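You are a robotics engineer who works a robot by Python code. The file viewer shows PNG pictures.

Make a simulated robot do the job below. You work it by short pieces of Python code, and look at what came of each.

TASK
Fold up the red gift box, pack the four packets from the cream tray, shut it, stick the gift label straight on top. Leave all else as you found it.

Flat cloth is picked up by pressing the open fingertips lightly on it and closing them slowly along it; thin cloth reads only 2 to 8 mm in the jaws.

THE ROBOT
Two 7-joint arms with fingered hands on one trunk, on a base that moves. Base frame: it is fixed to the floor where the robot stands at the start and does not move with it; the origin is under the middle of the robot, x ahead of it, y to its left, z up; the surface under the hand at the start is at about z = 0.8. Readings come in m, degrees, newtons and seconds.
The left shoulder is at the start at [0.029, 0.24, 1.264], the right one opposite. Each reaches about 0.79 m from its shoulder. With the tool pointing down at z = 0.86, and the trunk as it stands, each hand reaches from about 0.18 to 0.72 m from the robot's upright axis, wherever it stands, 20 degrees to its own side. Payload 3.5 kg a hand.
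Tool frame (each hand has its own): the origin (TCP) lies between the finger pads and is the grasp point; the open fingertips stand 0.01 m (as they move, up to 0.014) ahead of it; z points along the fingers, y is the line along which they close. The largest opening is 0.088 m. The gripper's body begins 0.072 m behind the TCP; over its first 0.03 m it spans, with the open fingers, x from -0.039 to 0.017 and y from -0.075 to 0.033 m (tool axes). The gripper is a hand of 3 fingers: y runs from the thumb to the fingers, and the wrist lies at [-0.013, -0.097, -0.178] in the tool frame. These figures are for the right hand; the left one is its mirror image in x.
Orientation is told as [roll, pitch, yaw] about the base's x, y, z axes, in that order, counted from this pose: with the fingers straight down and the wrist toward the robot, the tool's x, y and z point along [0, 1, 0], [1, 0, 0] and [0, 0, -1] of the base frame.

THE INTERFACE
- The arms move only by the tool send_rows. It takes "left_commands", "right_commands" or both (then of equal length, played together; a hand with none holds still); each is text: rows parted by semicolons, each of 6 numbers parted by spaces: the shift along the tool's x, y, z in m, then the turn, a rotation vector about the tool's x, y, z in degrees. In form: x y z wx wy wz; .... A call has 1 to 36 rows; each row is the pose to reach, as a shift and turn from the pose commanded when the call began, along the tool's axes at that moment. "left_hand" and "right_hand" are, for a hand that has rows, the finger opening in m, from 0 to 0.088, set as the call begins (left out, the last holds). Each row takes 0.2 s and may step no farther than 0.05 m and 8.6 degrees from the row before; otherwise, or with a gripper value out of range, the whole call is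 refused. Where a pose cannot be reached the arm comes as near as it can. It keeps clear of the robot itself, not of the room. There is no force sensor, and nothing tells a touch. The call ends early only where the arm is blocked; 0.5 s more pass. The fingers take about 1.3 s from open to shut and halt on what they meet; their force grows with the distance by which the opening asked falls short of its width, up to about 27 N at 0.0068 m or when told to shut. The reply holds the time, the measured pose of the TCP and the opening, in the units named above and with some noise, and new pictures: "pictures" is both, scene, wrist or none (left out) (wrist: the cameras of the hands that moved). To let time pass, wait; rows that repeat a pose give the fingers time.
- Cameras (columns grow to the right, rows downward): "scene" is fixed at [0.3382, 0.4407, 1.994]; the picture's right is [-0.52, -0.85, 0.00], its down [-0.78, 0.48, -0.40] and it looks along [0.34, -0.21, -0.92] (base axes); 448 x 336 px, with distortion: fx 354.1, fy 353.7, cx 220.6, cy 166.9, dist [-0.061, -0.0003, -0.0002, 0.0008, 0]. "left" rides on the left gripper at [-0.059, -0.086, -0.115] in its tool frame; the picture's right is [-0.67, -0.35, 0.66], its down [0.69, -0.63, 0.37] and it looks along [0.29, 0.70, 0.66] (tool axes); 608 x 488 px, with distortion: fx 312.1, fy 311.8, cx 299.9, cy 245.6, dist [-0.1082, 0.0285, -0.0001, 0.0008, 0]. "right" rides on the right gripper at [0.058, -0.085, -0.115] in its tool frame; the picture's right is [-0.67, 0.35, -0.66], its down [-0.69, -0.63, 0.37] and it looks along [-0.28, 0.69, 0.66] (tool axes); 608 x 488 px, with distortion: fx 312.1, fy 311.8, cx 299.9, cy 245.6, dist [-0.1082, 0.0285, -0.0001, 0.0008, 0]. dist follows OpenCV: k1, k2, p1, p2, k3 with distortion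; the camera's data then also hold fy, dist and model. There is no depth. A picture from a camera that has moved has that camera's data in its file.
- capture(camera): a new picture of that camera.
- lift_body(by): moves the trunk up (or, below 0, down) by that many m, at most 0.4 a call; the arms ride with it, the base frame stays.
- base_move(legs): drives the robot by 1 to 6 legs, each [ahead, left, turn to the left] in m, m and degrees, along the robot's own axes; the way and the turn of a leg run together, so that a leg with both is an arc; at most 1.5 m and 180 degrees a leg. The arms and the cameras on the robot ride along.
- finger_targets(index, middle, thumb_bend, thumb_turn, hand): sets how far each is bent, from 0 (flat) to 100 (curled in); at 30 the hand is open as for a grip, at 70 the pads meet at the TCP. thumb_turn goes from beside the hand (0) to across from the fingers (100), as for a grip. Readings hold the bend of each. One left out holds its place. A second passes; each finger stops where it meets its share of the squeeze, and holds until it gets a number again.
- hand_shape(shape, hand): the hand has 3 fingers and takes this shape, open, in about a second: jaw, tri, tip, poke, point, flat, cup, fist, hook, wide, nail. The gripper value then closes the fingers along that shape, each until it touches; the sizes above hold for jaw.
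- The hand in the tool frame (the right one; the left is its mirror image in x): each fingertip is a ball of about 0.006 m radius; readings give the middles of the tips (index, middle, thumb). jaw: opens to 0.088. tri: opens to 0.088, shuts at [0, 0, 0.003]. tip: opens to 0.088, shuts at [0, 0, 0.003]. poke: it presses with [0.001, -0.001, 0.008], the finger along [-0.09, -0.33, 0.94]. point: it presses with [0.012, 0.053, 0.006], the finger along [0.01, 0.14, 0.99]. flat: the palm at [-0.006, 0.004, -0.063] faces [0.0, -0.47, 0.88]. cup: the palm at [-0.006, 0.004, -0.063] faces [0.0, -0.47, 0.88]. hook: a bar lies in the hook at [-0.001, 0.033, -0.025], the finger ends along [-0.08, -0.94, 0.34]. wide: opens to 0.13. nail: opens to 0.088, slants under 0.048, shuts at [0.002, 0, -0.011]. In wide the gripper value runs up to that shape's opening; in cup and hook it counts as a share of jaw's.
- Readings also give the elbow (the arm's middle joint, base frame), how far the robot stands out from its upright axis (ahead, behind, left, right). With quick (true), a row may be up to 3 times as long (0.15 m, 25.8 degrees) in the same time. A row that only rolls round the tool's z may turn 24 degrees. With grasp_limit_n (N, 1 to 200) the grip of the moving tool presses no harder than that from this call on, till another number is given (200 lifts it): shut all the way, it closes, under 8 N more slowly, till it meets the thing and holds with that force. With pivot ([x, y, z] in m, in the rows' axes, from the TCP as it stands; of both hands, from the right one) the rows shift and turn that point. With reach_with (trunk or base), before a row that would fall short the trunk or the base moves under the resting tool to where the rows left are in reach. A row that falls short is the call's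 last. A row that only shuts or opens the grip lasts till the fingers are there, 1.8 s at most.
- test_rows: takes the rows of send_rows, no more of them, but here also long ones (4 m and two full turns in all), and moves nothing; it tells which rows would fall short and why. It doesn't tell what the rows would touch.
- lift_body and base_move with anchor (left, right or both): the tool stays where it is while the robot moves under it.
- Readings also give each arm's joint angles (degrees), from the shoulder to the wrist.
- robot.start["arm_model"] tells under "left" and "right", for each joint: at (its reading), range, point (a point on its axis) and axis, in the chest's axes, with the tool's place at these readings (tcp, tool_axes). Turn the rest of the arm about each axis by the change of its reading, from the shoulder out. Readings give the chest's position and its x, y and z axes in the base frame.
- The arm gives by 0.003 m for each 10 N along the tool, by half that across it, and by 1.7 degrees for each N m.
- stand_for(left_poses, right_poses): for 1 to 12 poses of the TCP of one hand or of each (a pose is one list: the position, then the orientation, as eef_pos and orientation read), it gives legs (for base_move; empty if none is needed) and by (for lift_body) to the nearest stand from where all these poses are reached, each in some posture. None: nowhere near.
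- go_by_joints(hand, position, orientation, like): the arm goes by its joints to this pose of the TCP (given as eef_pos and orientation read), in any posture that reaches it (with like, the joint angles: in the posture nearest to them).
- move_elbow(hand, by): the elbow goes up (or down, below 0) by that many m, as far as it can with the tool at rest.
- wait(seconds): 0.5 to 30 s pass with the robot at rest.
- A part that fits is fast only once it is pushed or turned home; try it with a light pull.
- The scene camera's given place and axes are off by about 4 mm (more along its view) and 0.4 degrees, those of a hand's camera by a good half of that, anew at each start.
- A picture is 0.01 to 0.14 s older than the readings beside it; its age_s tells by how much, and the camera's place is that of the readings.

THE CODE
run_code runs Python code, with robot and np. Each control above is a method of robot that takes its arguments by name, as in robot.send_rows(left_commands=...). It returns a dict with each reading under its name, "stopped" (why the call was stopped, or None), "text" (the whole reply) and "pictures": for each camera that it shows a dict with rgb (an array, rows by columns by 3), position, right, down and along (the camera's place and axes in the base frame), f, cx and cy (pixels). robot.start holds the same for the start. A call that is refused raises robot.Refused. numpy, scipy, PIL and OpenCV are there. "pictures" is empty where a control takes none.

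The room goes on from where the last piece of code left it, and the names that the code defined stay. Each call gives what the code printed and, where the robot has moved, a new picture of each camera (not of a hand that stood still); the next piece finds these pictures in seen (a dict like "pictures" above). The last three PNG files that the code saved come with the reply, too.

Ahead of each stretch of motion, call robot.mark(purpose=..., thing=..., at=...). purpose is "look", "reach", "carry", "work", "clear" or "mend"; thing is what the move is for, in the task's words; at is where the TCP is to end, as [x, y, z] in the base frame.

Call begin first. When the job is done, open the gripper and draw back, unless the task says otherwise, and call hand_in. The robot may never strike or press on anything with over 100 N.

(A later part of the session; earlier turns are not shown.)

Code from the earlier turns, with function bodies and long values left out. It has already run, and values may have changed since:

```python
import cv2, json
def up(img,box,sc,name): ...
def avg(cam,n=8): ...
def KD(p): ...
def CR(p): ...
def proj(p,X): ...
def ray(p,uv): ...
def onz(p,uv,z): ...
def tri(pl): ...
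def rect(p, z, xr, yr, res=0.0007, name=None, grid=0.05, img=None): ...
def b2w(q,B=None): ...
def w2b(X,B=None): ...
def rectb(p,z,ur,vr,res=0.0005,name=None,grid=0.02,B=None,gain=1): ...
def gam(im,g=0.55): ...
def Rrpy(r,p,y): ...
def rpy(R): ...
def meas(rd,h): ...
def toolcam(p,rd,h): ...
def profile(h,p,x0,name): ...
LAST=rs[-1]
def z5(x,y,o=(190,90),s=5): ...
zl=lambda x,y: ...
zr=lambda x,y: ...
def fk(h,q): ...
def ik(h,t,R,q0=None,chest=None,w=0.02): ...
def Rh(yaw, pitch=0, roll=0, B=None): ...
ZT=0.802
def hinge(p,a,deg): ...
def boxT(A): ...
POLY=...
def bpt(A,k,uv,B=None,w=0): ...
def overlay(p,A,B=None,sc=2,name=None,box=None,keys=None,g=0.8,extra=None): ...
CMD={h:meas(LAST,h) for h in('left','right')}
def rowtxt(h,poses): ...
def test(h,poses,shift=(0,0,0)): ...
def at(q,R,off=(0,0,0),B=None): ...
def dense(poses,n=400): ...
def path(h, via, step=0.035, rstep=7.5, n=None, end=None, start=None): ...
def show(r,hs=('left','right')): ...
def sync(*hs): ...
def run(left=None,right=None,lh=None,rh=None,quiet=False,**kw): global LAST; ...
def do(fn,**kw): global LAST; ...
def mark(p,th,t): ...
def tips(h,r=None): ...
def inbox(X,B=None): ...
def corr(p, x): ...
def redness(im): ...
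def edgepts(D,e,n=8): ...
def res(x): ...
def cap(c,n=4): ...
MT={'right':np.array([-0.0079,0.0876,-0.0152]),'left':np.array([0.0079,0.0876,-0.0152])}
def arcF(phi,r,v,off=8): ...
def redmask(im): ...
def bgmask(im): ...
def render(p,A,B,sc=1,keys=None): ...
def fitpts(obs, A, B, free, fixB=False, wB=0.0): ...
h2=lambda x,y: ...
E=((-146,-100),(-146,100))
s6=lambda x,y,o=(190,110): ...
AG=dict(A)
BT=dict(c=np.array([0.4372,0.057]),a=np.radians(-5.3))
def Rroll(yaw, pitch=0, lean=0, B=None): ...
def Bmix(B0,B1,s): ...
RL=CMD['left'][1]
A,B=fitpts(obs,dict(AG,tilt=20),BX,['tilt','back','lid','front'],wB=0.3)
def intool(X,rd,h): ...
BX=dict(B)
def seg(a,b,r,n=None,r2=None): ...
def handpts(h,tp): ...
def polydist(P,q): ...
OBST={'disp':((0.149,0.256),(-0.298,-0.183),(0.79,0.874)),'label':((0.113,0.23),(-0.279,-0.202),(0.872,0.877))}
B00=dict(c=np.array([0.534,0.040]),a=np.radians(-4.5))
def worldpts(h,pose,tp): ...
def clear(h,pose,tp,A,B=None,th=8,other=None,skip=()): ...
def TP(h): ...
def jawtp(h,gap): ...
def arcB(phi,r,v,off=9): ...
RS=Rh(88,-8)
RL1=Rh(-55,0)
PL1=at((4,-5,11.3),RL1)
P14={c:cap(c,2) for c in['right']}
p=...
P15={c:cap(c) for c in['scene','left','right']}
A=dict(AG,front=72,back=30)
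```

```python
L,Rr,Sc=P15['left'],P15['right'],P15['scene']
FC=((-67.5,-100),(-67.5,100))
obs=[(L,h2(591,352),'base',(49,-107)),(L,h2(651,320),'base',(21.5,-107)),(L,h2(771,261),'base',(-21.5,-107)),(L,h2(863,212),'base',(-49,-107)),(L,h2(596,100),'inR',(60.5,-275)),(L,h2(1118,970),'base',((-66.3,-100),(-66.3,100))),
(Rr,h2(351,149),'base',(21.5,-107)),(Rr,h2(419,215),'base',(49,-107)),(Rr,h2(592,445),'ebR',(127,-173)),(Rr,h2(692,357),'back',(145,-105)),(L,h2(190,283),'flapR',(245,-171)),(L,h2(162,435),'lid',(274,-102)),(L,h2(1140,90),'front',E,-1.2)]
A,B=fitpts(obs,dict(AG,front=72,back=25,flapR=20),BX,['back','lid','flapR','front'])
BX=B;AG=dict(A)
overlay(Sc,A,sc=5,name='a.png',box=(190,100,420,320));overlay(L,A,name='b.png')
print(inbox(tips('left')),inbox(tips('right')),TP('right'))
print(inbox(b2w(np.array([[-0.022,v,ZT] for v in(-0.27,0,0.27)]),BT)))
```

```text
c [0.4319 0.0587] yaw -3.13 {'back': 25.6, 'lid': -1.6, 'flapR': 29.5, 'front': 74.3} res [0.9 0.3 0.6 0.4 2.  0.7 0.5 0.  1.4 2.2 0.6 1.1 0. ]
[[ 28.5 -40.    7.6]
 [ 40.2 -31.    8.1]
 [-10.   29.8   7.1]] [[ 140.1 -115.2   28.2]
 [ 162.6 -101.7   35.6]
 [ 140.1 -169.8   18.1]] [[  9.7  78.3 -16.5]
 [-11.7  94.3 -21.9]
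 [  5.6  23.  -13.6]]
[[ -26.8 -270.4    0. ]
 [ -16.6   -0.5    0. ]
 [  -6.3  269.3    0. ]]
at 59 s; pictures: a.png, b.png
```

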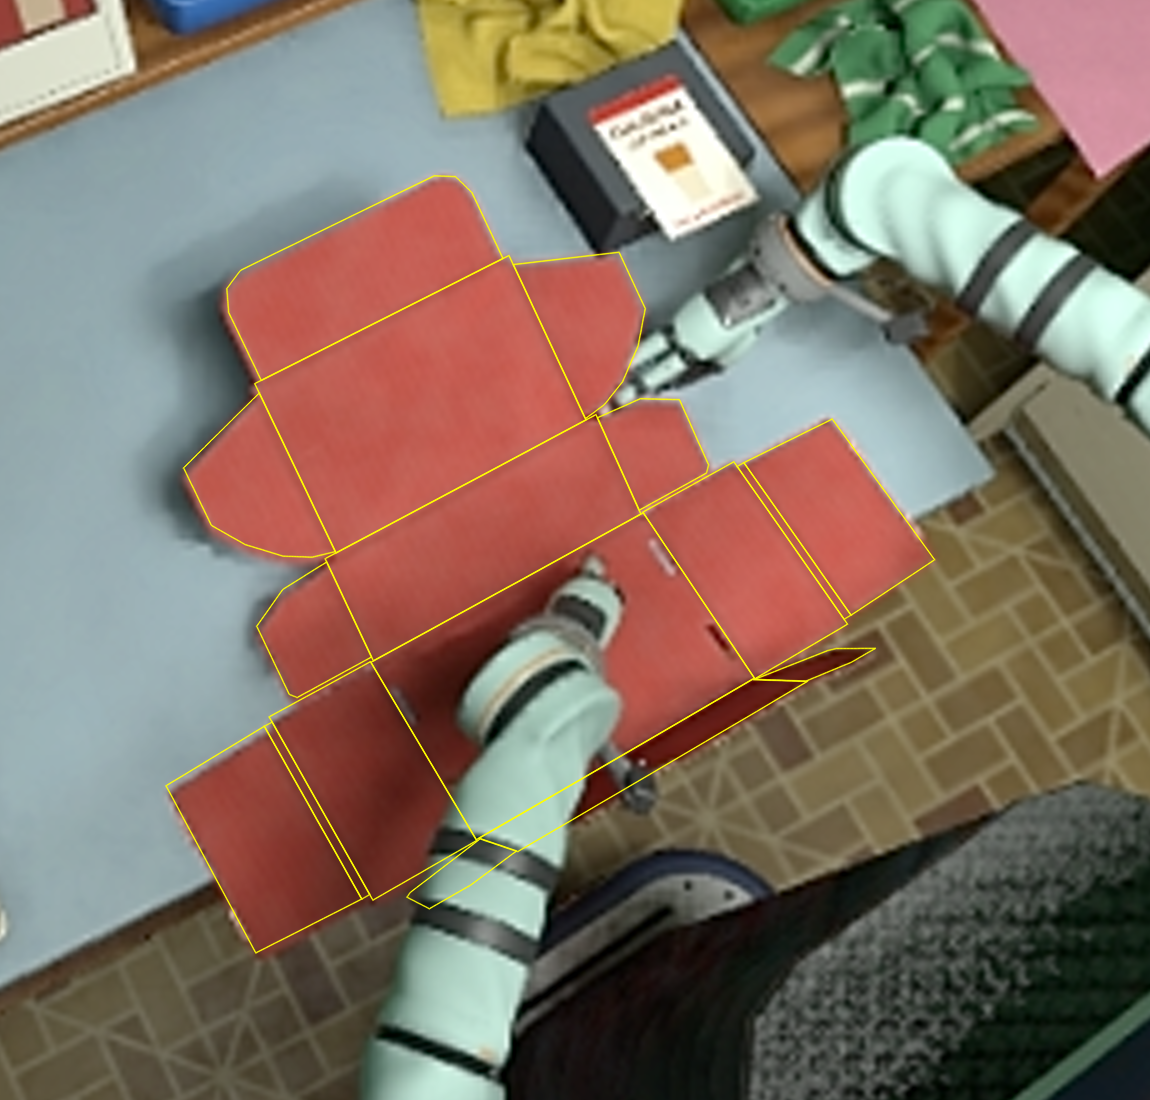

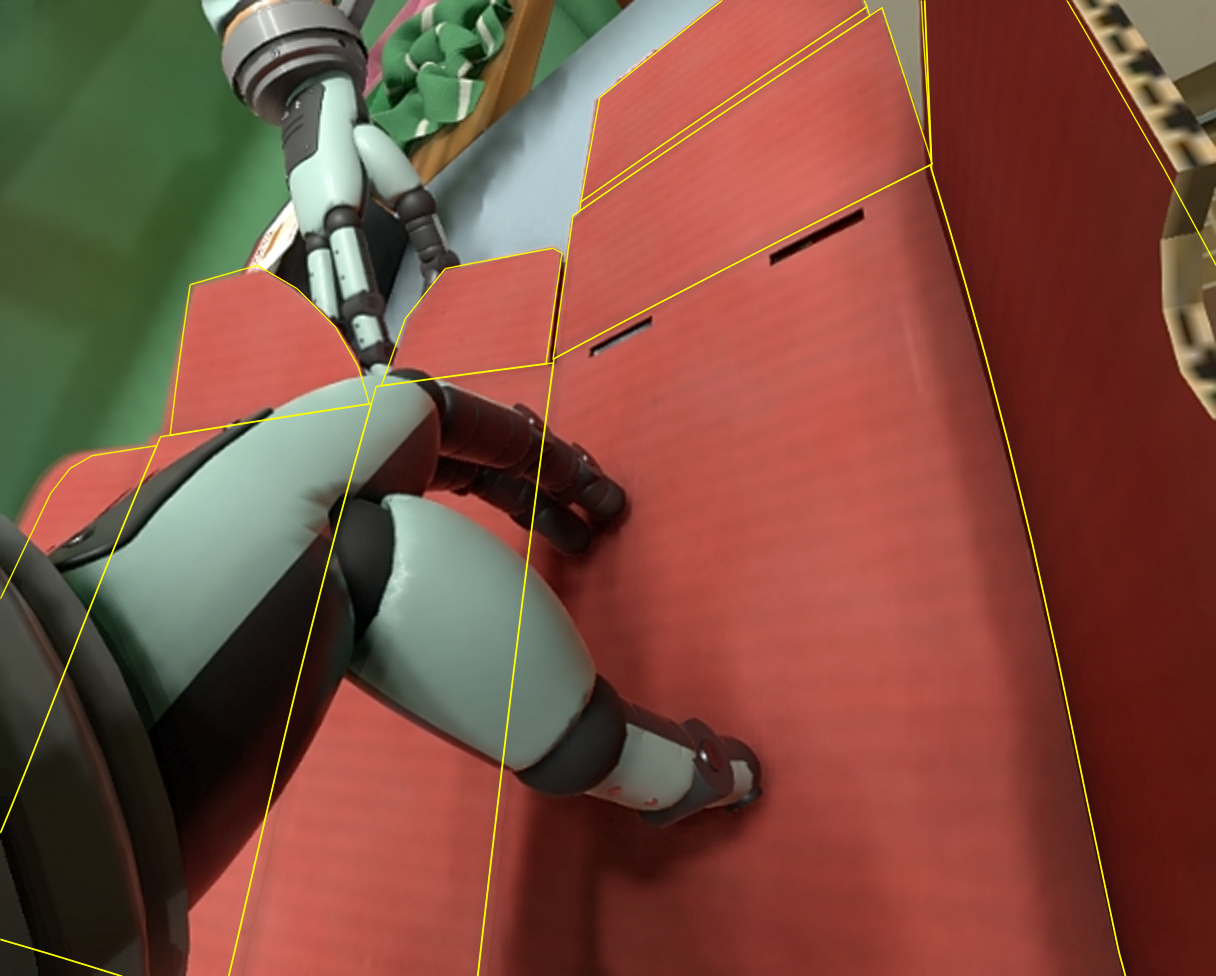

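```python
MT['right']=np.array([-0.008,0.086,-0.013])
ARC=[(35,94,-96,15,90),(47,94,-88,18,94),(60,91,-82,21,97),(75,79,-76,25,98),(88,67,-72,28,98),(102,64,-70,28,98)]
via=[at(arcB(f,r,v,off),Rh(yw,-8),MT['right']) for f,r,v,off,yw in ARC]
for (f,*_),ps in zip(ARC,via): print(f,clear('right',ps,TP('right'),dict(AG,back=f,flapR=20),th=4))
p=path('right',via,step=0.011,end=0.006);print(len(p),test('right',p))
mark('work','red gift box',p[-1][0])
run(right=p);print(inbox(tips('right')));show(LAST,['left'])
P16={c:cap(c) for c in['scene','left','right']}
A=dict(AG,back=98,flapR=15)
overlay(P16['left'],A,name='a.png',extra=tips('right'));overlay(P16['right'],A,name='b.png',extra=tips('right'));overlay(P16['scene'],A,sc=5,name='c.png',box=(190,100,420,320));
```

```text
35 [(-8, 'index', 'flapR', (153, -119, -1)), (-8, 'middle', 'flapR', (185, -155, -2)), (-6, 'middle', 'lid', (173, -103, -3)), (-6, 'palm', 'flapR', (190, -170, -3)), (-5, 'index', 'back', (148, -104, -4)), (-4, 'index', 'lid', (148, -104, -4)), (-2, 'index', 'ebR', (150, -109, -1))]
47 [(-8, 'index', 'flapR', (166, -127, 0)), (-7, 'index', 'lid', (153, -102, -2)), (-5, 'palm', 'flapR', (186, -168, 0)), (-3, 'middle', 'flapR', (183, -112, -7)), (-3, 'middle', 'lid', (180, -105, -6)), (-2, 'index', 'back', (151, -97, -5))]
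60 [(-6, 'index', 'flapR', (161, -105, -3)), (-6, 'index', 'lid', (158, -101, -3)), (-3, 'palm', 'flapR', (194, -159, -10)), (-1, 'index', 'back', (151, -92, -6)), (4, 'middle', 'flapR', (184, -103, -14)), (4, 'middle', 'lid', (184, -108, -13))]
75 [(-2, 'index', 'flapR', (157, -102, -8)), (-2, 'index', 'lid', (154, -100, -8)), (-1, 'index', 'back', (147, -91, -9))]
88 [(3, 'index', 'back', (135, -82, -12)), (4, 'index', 'lid', (146, -96, -13))]
102 [(3, 'index', 'back', (136, -80, -12))]
10 ['every row is in reach']
{"right joints allow a turn about the tool's z of": [130.0, -180.0]}
right pos [ 0.5095 -0.1039  0.8495] box [  86.4 -158.1   47.5] rpy [0.0, -8.5, 94.6] err mm [ 0.9 -4.5  5.1] deg [ 0.5  0.  -0.3] gap 0.0419 bend [1.0, 0.0, 100.0, 84.0]
   tips [[20.1, 78.9, -18.9], [-1.3, 88.2, -17.4], [5.0, 24.0, -19.0]] q [32.5, 28.3, -28.7, 72.0, 109.1, -89.1, -51.4]
[[  56.4  -86.2   77.9]
 [  76.3  -74.    77.7]
 [  78.6 -138.    69.8]]
left pos [0.4417 0.0514 0.8127] box [10.2 -6.7 10.7] rpy [0.2, -0.5, -60.8] err mm [-0.2 -0.9  7.2] deg [-0.3 -0.4 -0.2] gap 0.0681 bend [43.0, 39.0, 39.0, 99.0]
   tips [[-5.0, 35.1, 3.9], [9.5, 41.4, 4.0], [1.0, -39.0, 3.1]] q [23.2, 23.4, -47.0, 95.7, 55.1, -64.2, 6.6]
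at 62 s; pictures: scene, right, left, a.png, b.png, c.png
```

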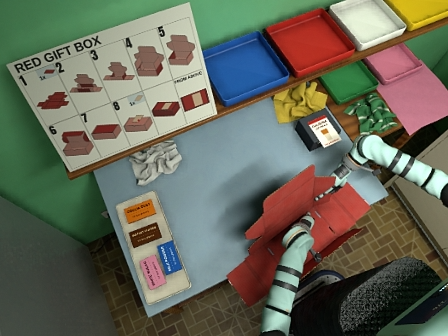

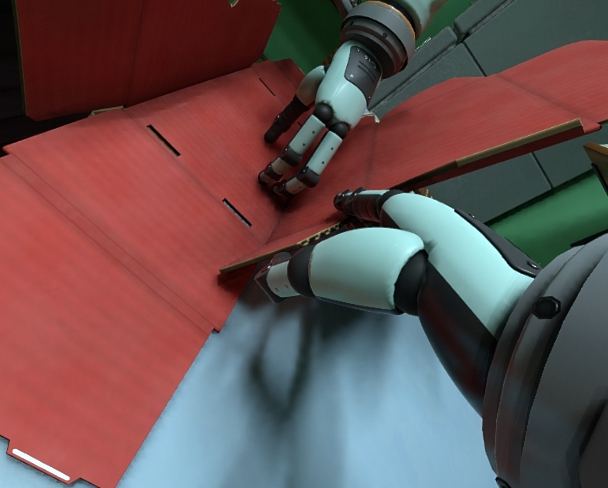

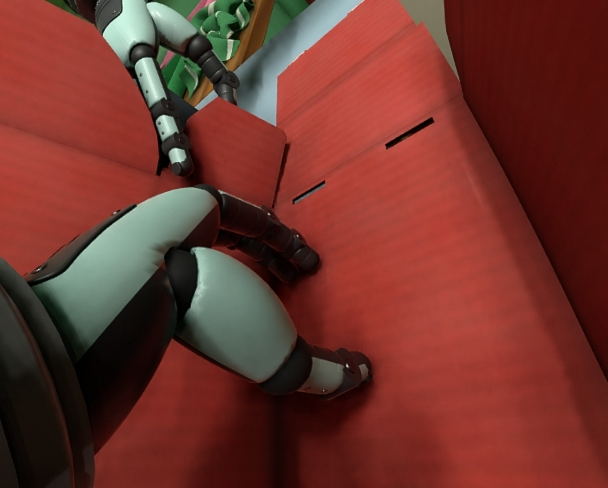

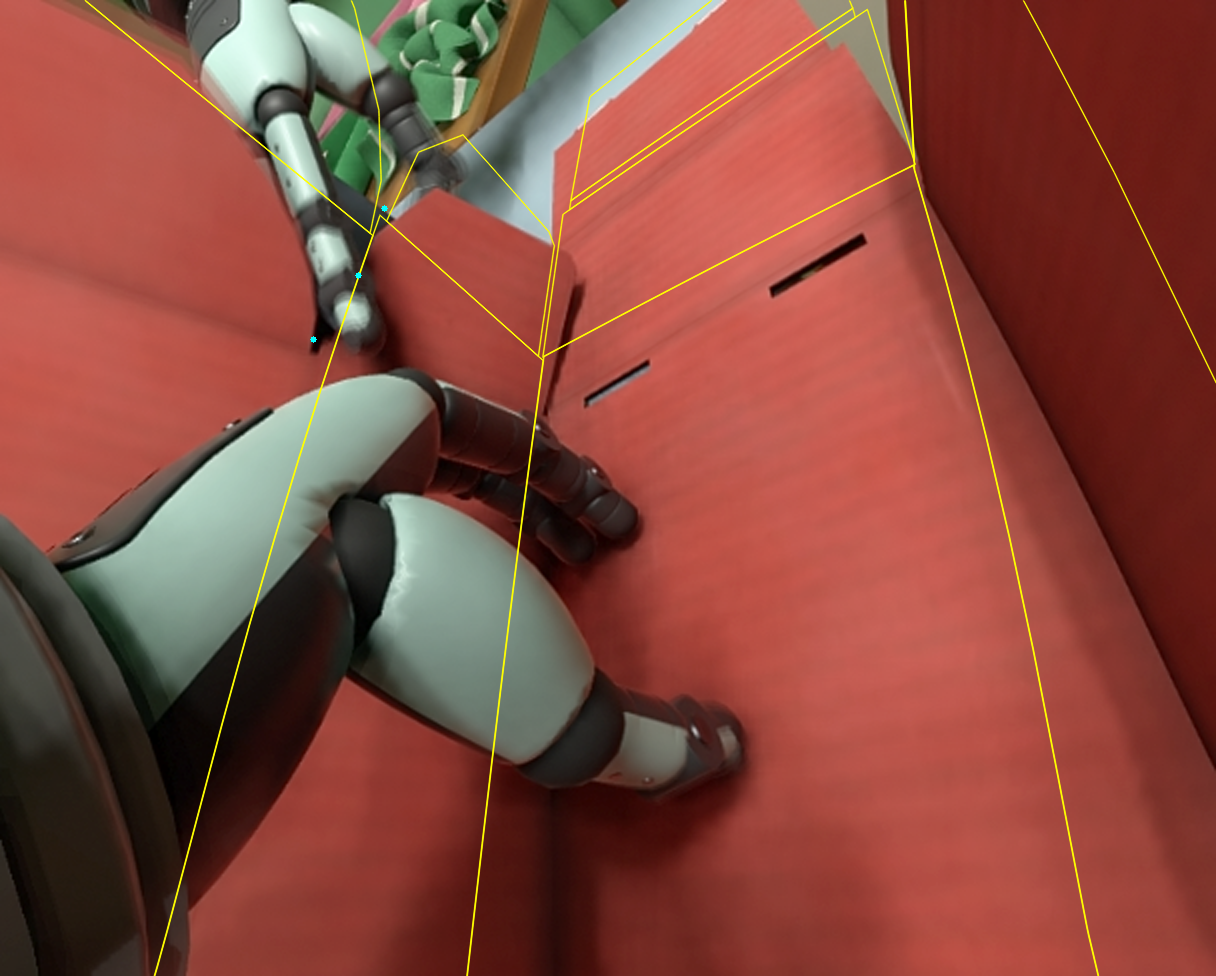

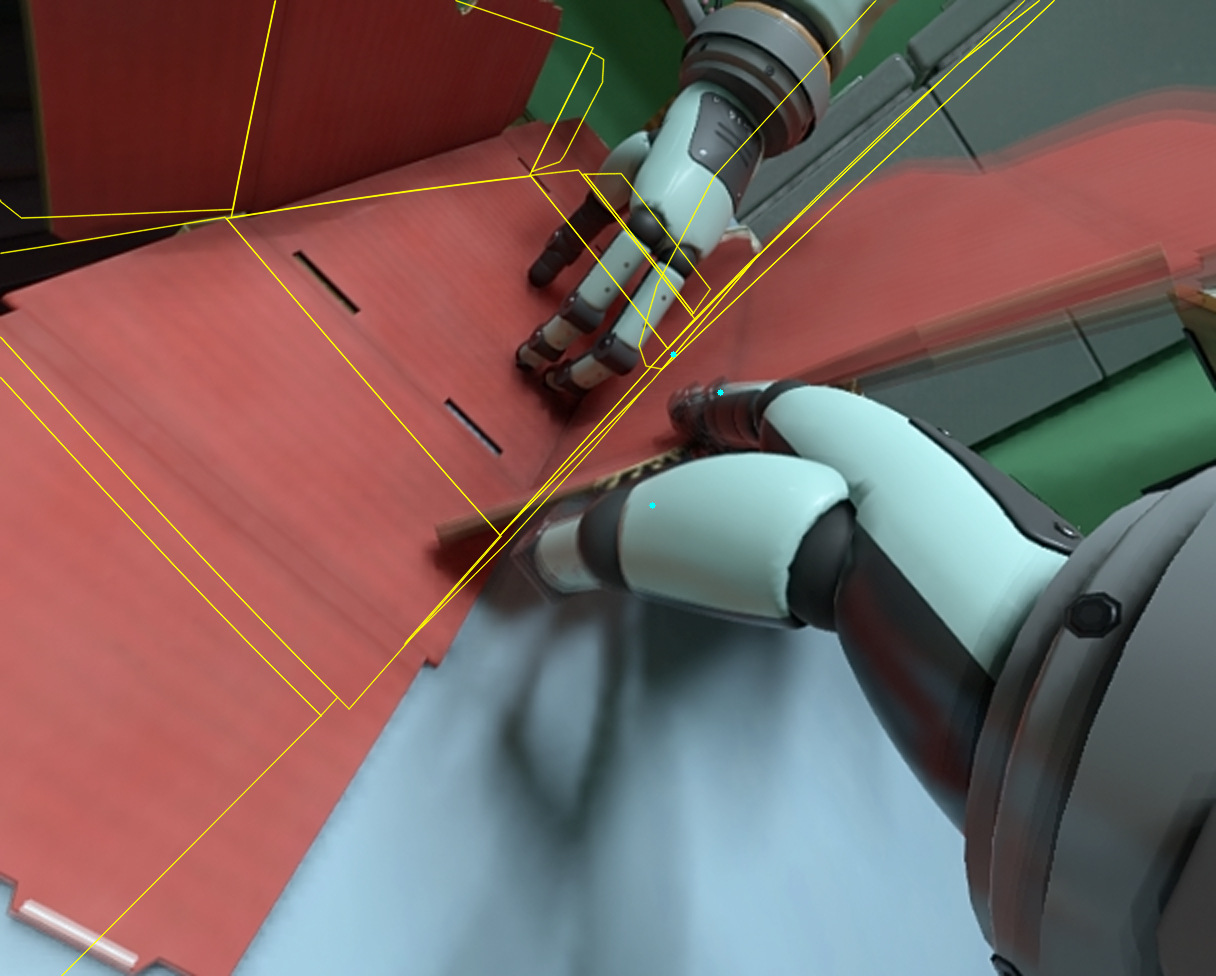

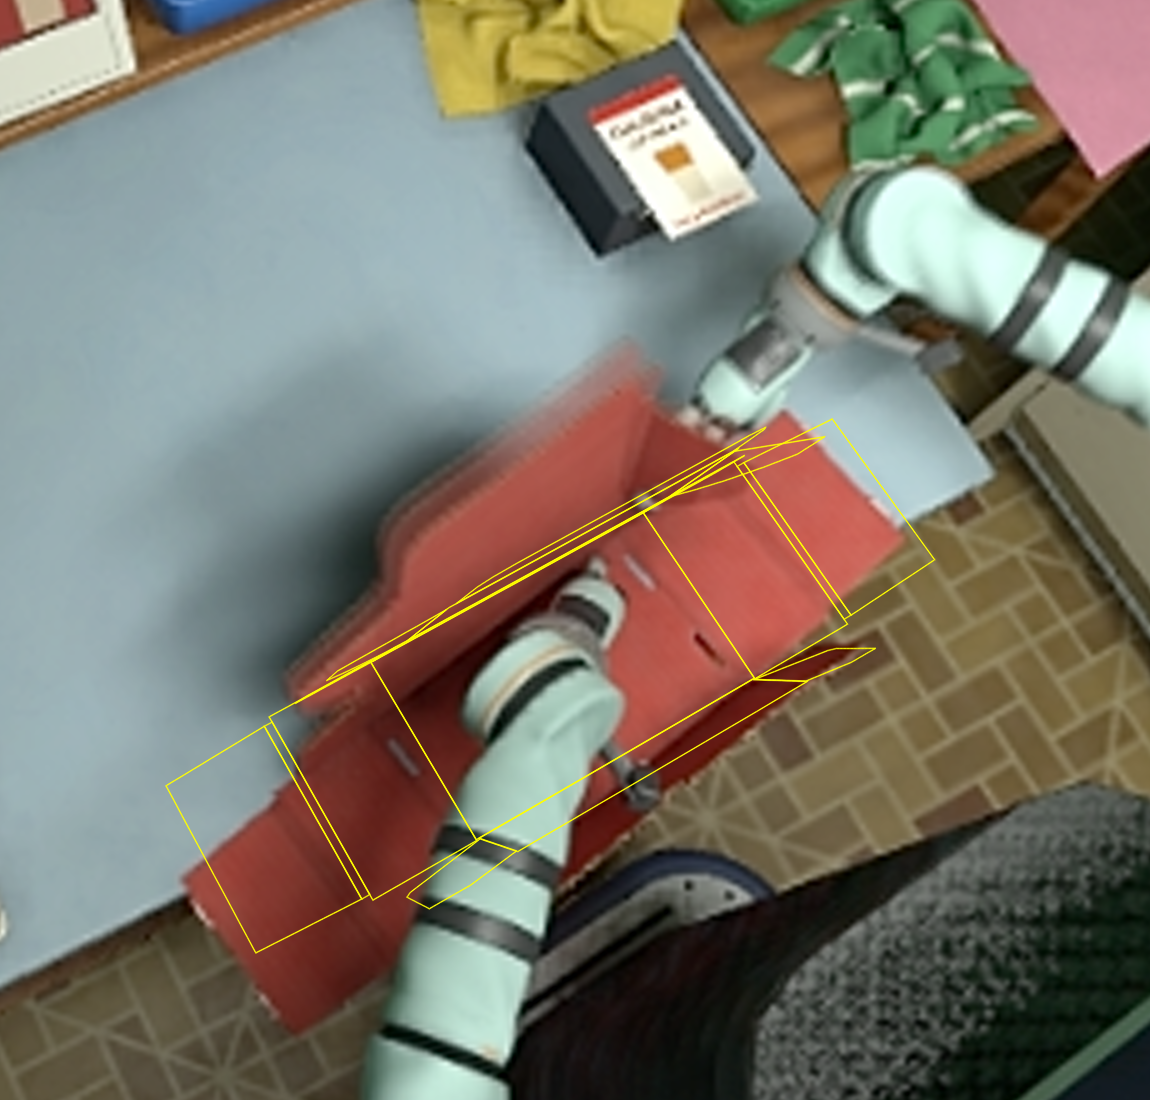

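```python
r=do('wait',seconds=0.5);show(r)
P17={c:cap(c) for c in['scene','left','right']}
up(gam(P17['left']['rgb'],0.8),(0,0,608,488),2,'a.png');up(gam(P17['right']['rgb'],0.8),(0,0,608,488),2,'b.png');up(gam(P17['scene']['rgb'],0.8),(190,100,420,320),5,'c.png')
```

```text
left pos [0.4419 0.0514 0.8137] box [10.4 -6.7 11.7] rpy [-0.1, -0.8, -60.8] err mm [-0.  -0.9  8.2] deg [-0.7 -0.3 -0.2] gap 0.0603 bend [47.0, 41.0, 42.0, 99.0]
   tips [[-4.6, 29.8, 4.3], [9.0, 37.0, 2.9], [-0.1, -36.5, 3.2]] q [23.2, 23.6, -46.9, 96.0, 55.4, -64.3, 6.6]
right pos [ 0.5074 -0.1028  0.8421] box [  84.2 -157.1   40.1] rpy [0.1, -7.8, 94.9] err mm [-1.2 -3.4 -2.3] deg [-0.2  0.1  0. ] gap 0.0392 bend [0.0, 2.0, 100.0, 46.0]
   tips [[12.3, 82.2, -21.7], [-4.9, 88.2, -16.6], [18.4, 28.0, -20.6]] q [32.2, 27.9, -29.2, 71.8, 108.0, -88.8, -51.7]
at 64 s; pictures: scene, right, left, a.png, b.png, c.png
```

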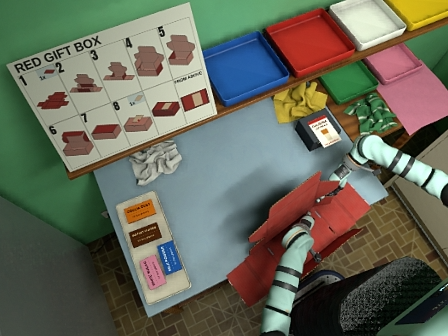

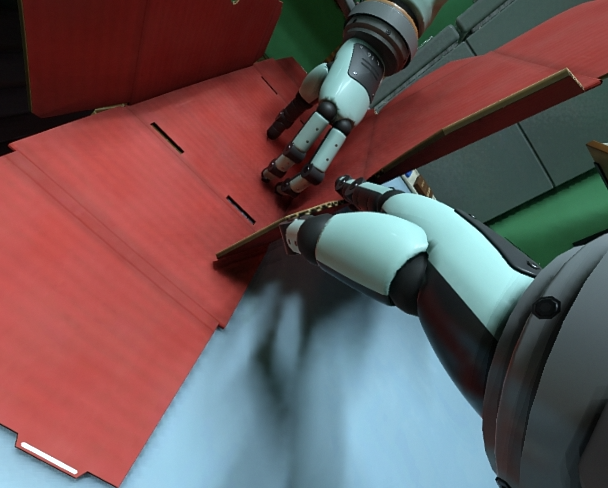

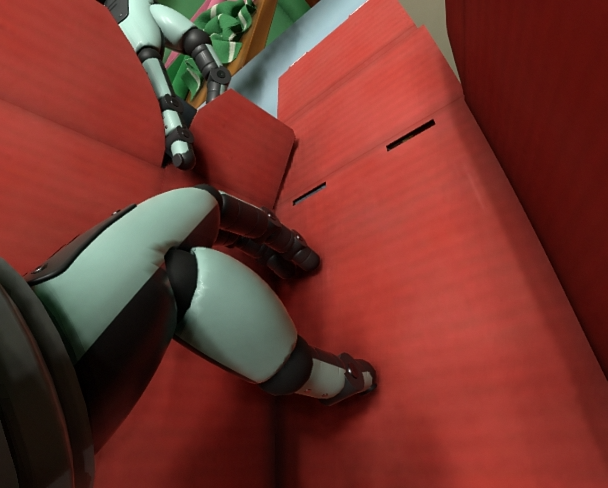

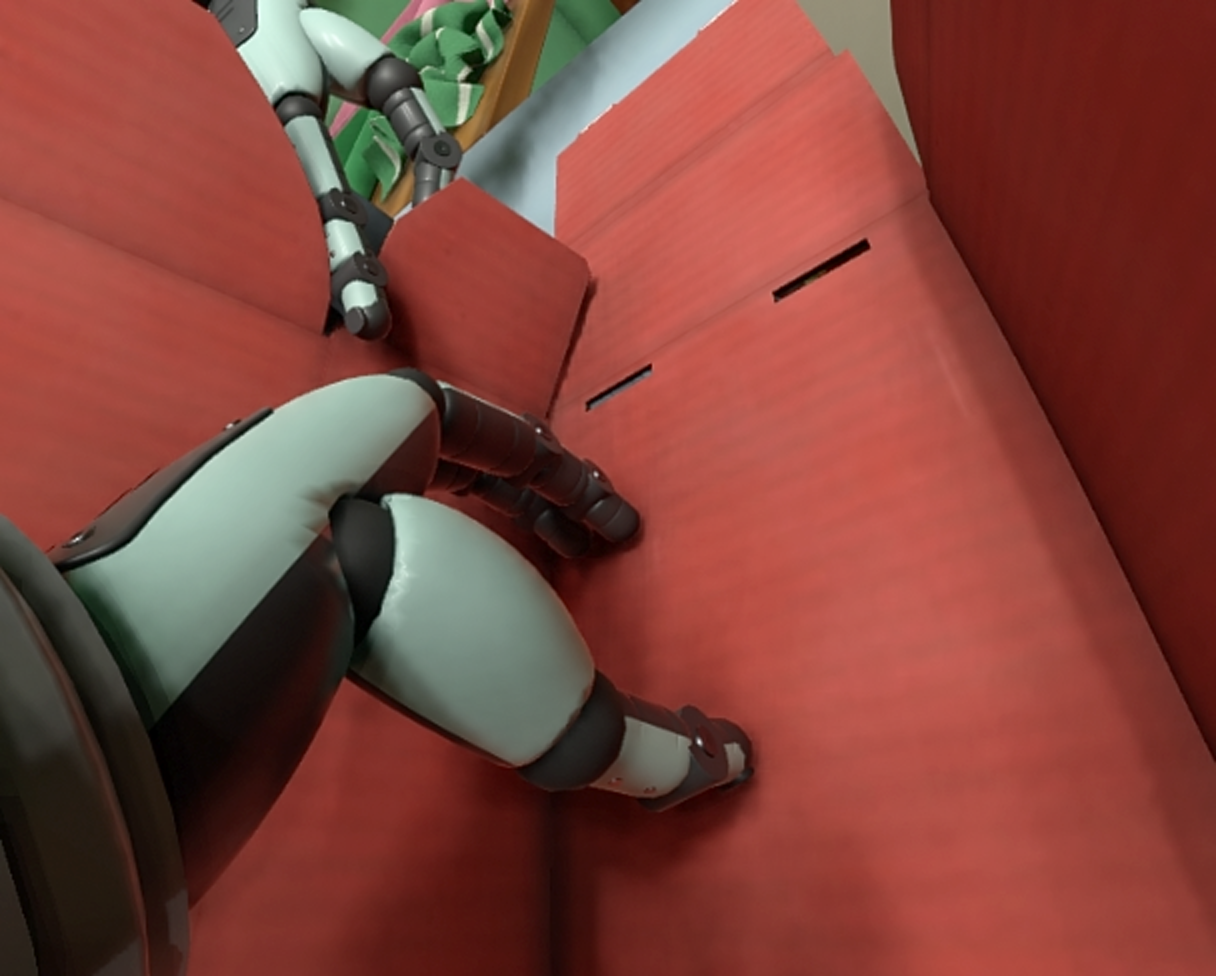

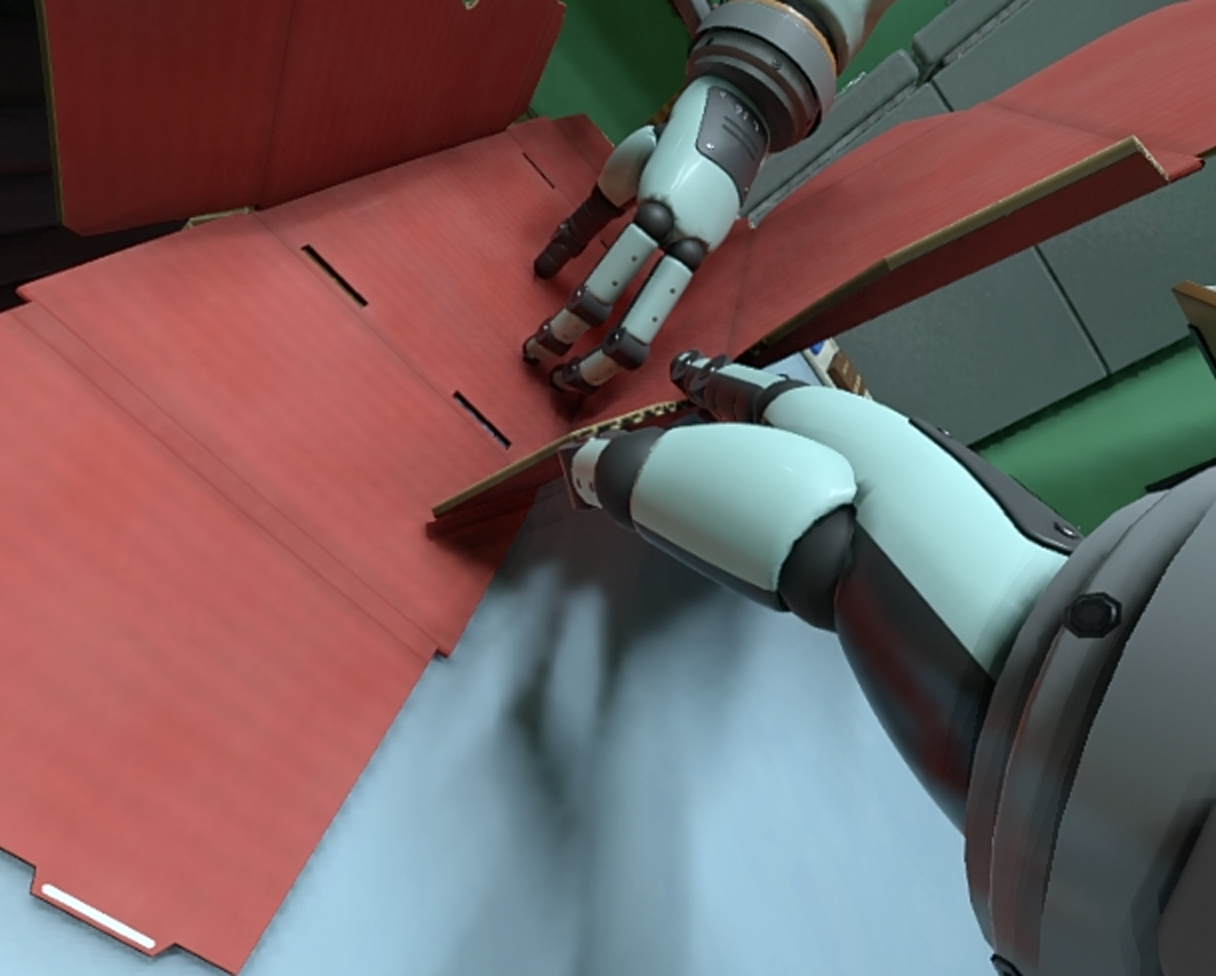

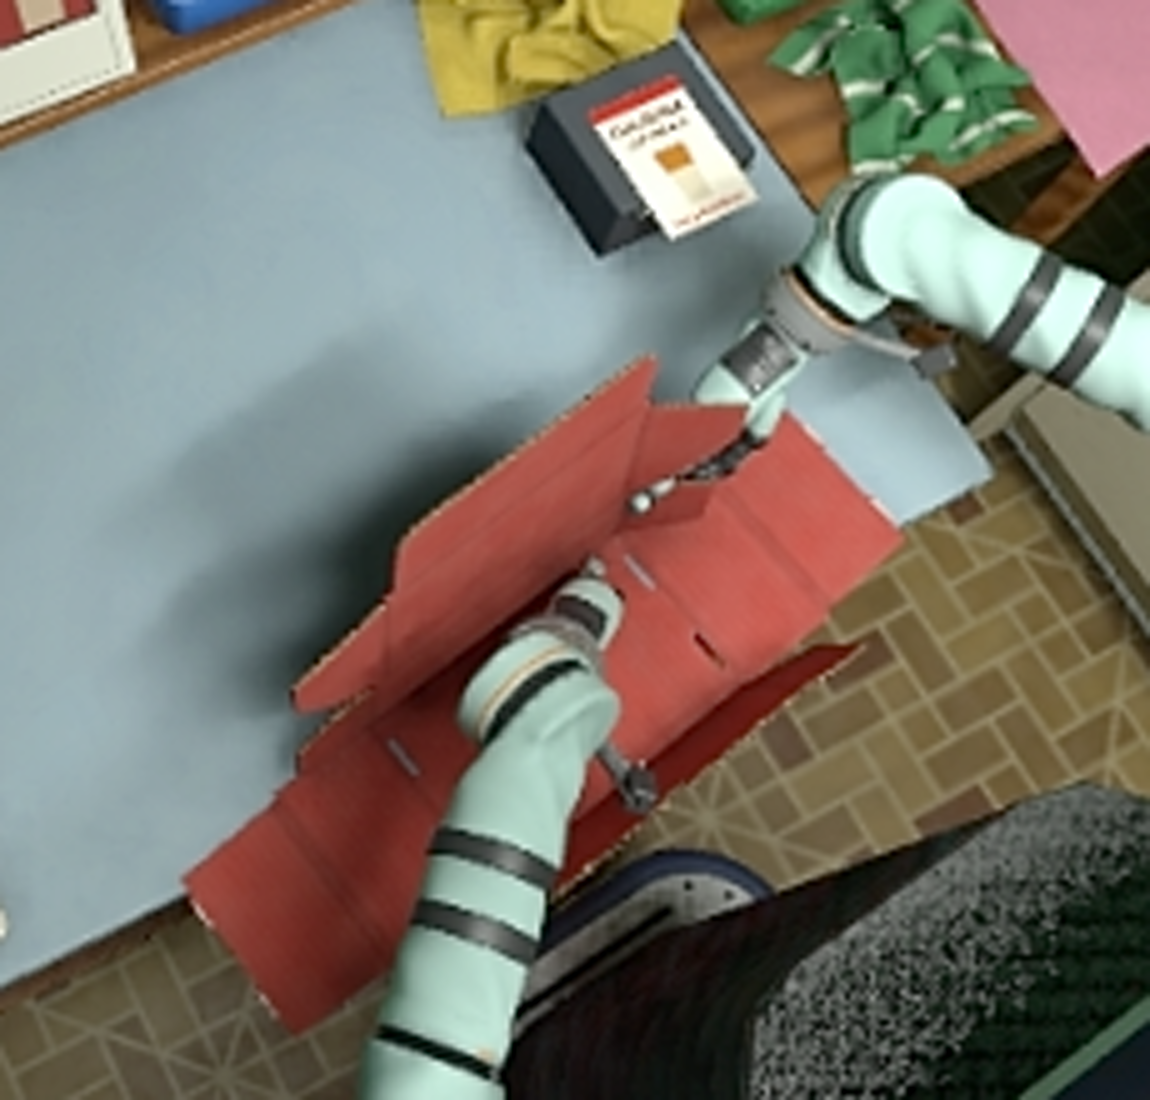

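```python
L,Rr,Sc=P17['left'],P17['right'],P17['scene']
s5=lambda x,y,o=(190,100):z5(x,y,o,5)
obs=[(L,h2(586,406),'base',(49,-107)),(L,h2(651,368),'base',(21.5,-107)),(L,h2(775,296),'base',(-21.5,-107)),(L,h2(868,243),'base',(-49,-107)),(L,h2(558,157),'inR',(60.5,-275)),(L,h2(848,50),'outR',(-68,-192)),
(Rr,h2(456,393),'base',(21.5,-107)),(Rr,h2(509,445),'base',(49,-107)),(Rr,h2(445,655),'outR',(68,-192)),(Sc,s5(184,880),'inL',(60.5,275)),(Sc,s5(297,1033),'inL',(-60.5,275)),
(L,h2(463,179),'ebR',(127,-173)),(L,h2(326,335),'back',(146,-102)),(Rr,h2(750,226),'back',(146,106)),(Rr,h2(1134,140),'flapR',(245,-171)),(Rr,h2(1200,162),'lid',(274,-102)),(Rr,h2(988,103),'lid',(274,102)),(Sc,s5(388,597),'lid',(274,102)),(Sc,s5(740,737),'front',E,-1.2),(Sc,s5(864,645),'efR',(-127,-173))]
A,B=fitpts(obs,dict(AG,back=75,flapR=40,ebR=30),dict(c=np.array([0.415,0.07]),a=np.radians(7)),['back','lid','flapR','ebR','front','efR'])
BX=B;AG=dict(A)
overlay(Sc,A,sc=5,name='a.png',box=(190,100,420,320));overlay(L,A,name='b.png',extra=np.r_[tips('left'),tips('right')]);overlay(Rr,A,name='c.png')
print(inbox(tips('left')),inbox(tips('right')))
print(inbox(b2w(np.array([[-0.022,v,ZT] for v in(-0.27,-0.11,0,0.11,0.27)]),BT)))
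def com(A):
    T=boxT(A);M=0;C=0
    for k,P in POLY.items():
        m=cv2.moments(np.float32(P));a=abs(m['m00']);c=np.array([m['m10']/m['m00'],m['m01']/m['m00'],0,1000]);M+=a;C=C+a*(T[k]@(c/1000))[:3]*1000
    return C/M,M/1e6
print(com(A))
for X in (tips('right'),):
    print([((np.linalg.inv(boxT(A)['back'])@np.r_[q/1000,1])[:3]*1000).round() for q in inbox(X)])
```

```text
c [0.4145 0.074 ] yaw 5.05 {'back': 84.4, 'lid': -5.2, 'flapR': 26.3, 'ebR': 26.7, 'front': 76.1, 'efR': -12.1} res [0.9 0.7 1.2 1.1 1.2 1.2 2.4 2.1 1.5 2.2 2.5 1.  0.4 0.7 0.7 2.1 4.  1.2 0.1 1.6]
[[ 33.4 -54.1   7.8]
 [ 48.7 -55.1   9.3]
 [ 10.3   8.3   8. ]] [[  65.  -105.8   72.8]
 [  82.2  -99.2   68.5]
 [  58.7 -159.3   64.3]]
[[ -49.  -280.6    0. ]
 [ -20.2 -123.2    0. ]
 [  -0.5  -15.     0. ]
 [  19.3   93.2    0. ]
 [  48.   250.6    0. ]]
(array([25.4564,  0.1949, 60.6497]), 0.1768115)
[array([ 140., -106.,   10.]), array([137., -99.,  -8.]), array([ 131., -159.,   15.])]
at 64 s; pictures: a.png, b.png, c.png
```

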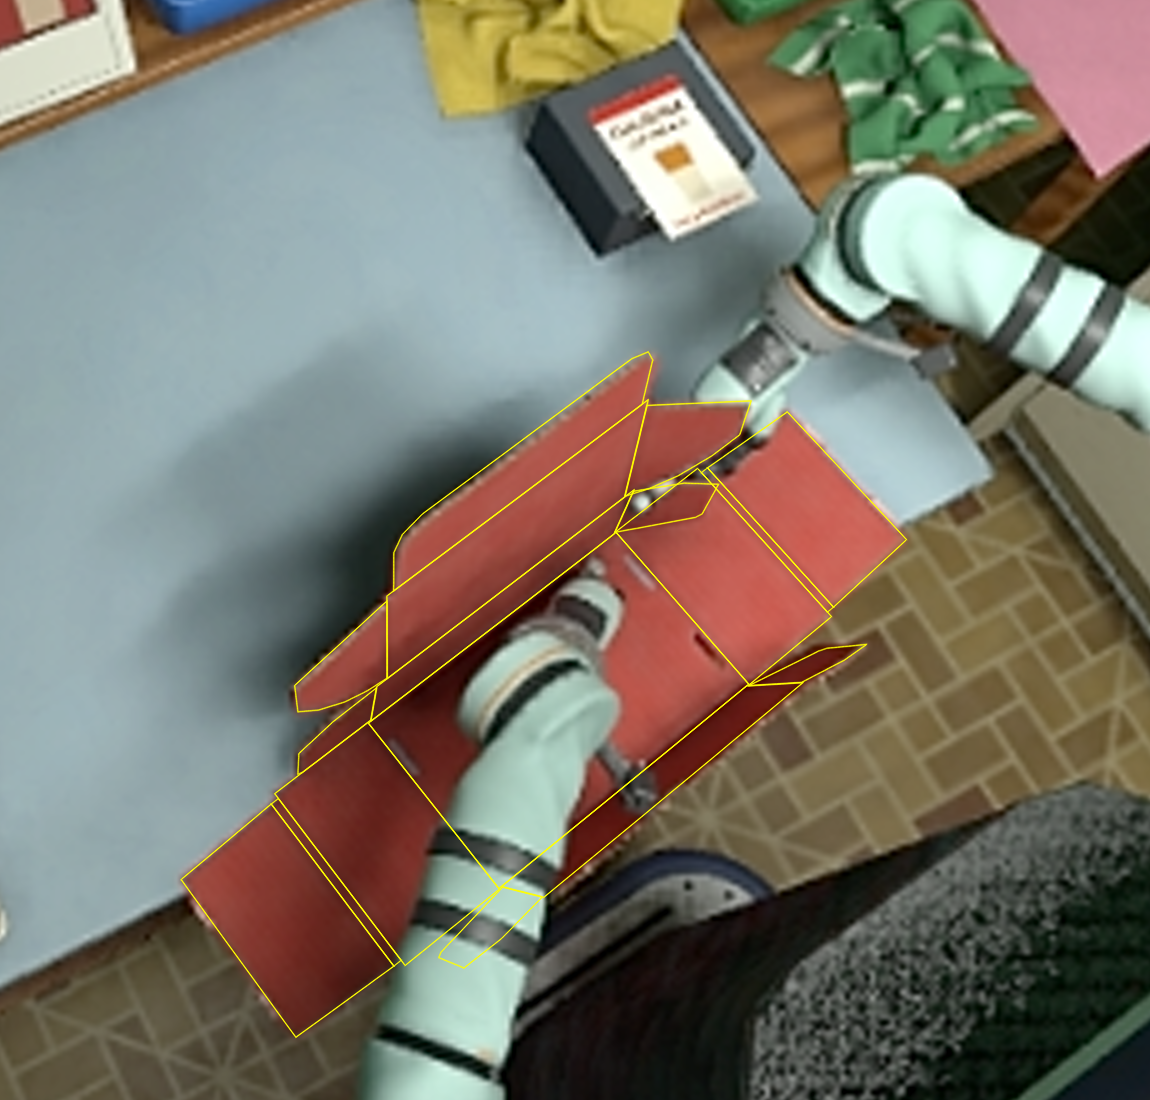

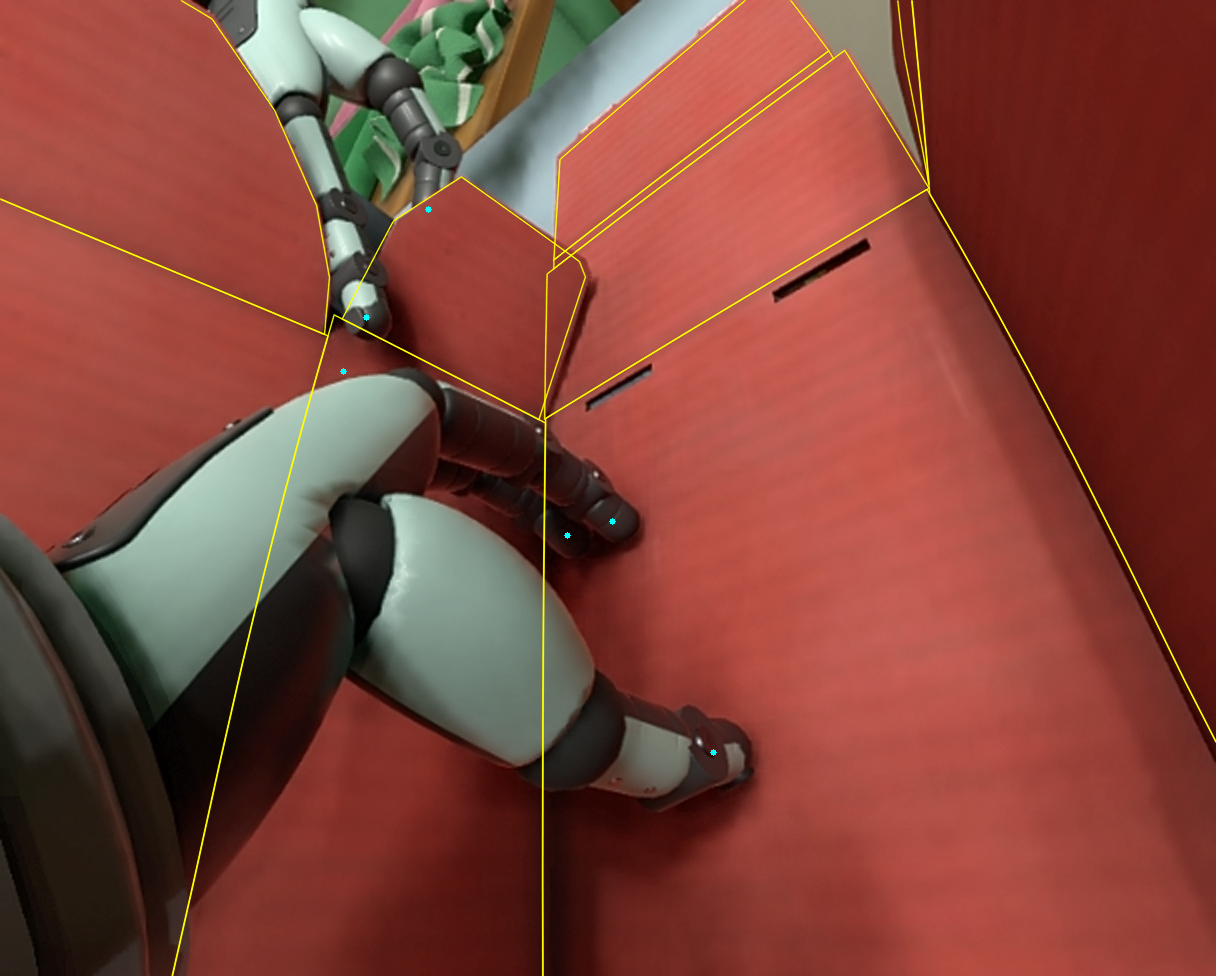

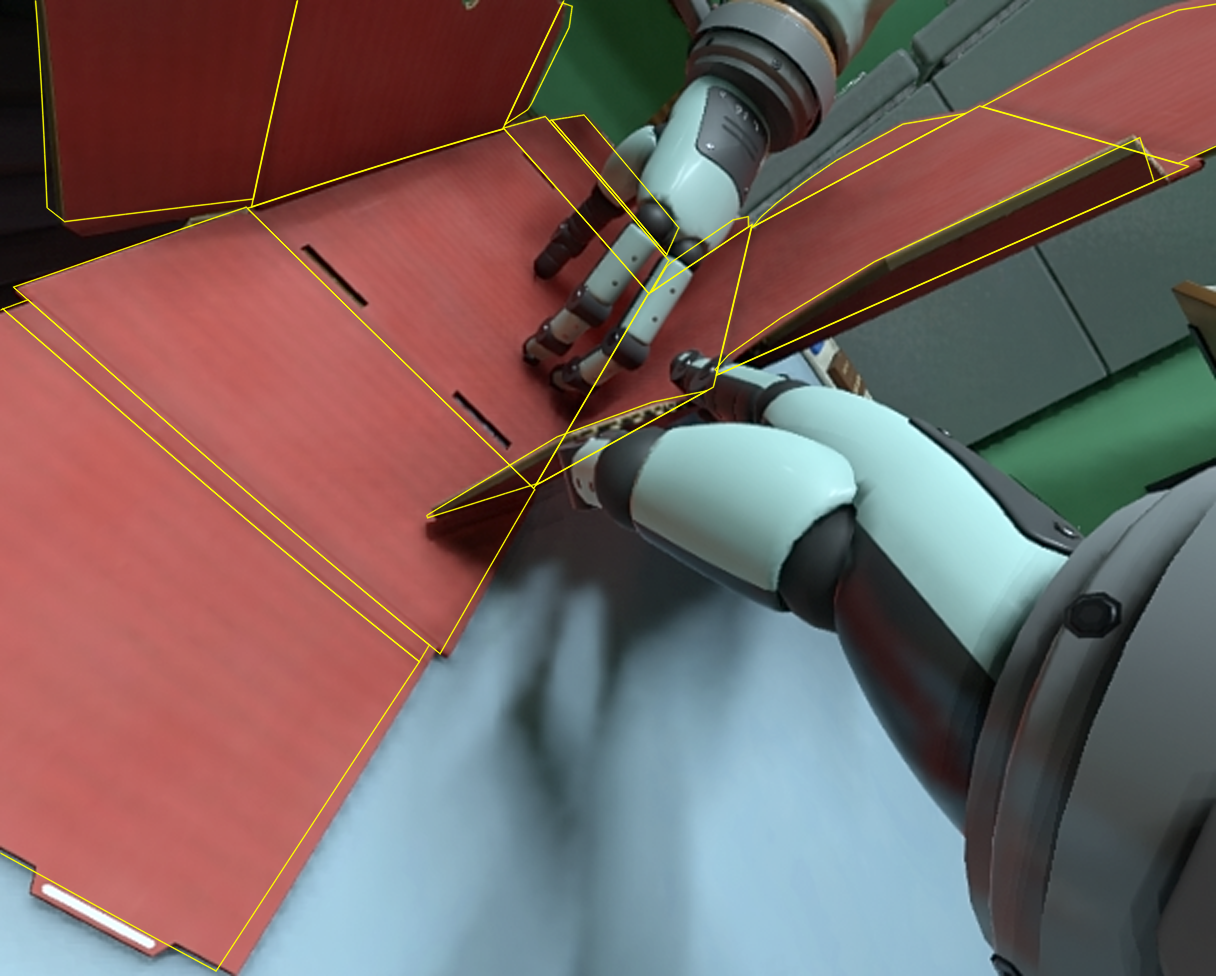

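```python
Rc=CMD['right'][1];q0=inbox(CMD['right'][0]+Rc@MT['right']);print(q0)
via=[at(q0+np.array(d),Rc,MT['right']) for d in[(5,-10,1),(22,-36,4),(42,-70,6),(60,-105,6)]]
p=path('right',via,step=0.008,end=0.008);print(len(p),test('right',p))
mark('mend','red gift box',p[-1][0])
run(right=p);print(inbox(tips('right')));show(LAST,['left'])
P18={c:cap(c) for c in['scene','left','right']}
A=dict(AG,back=45,flapR=14,ebR=14,lid=0)
overlay(P18['left'],A,name='a.png',extra=tips('right'));overlay(P18['right'],A,name='b.png',extra=tips('right'));overlay(P18['scene'],A,sc=5,name='c.png',box=(190,100,420,320));
```

```text
[ 86.8 -97.7  67.2]
16 ['every row is in reach']
{"right joints allow a turn about the tool's z of": [220.0, -10.0]}
right pos [ 0.5764 -0.1988  0.8525] box [ 137.3 -286.    50.5] rpy [0.0, -8.0, 95.1] err mm [-1.2 -0.1  2.1] deg [-0.  -0.   0.2] gap 0.0358 bend [3.0, 3.0, 99.0, 40.0]
   tips [[8.8, 77.7, -17.0], [-10.0, 86.5, -12.1], [22.1, 29.0, -22.6]] q [46.8, 28.4, -23.5, 37.4, 118.4, -100.6, -70.0]
[[ 128.4 -211.5   78.1]
 [ 147.2 -202.1   74.5]
 [ 115.2 -260.5   76.9]]
left pos [0.442  0.0515 0.8134] box [ 25.5 -24.9  11.4] rpy [-0.2, -0.4, -60.7] err mm [ 0.1 -0.8  7.9] deg [-0.4 -0.  -0.1] gap 0.0645 bend [44.0, 41.0, 41.0, 99.0]
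   tips [[-5.2, 33.5, 3.7], [9.4, 37.3, 3.1], [-0.1, -36.5, 3.2]] q [23.4, 23.4, -47.0, 95.8, 55.4, -64.7, 6.9]
at 68 s; pictures: scene, right, left, a.png, b.png, c.png
```

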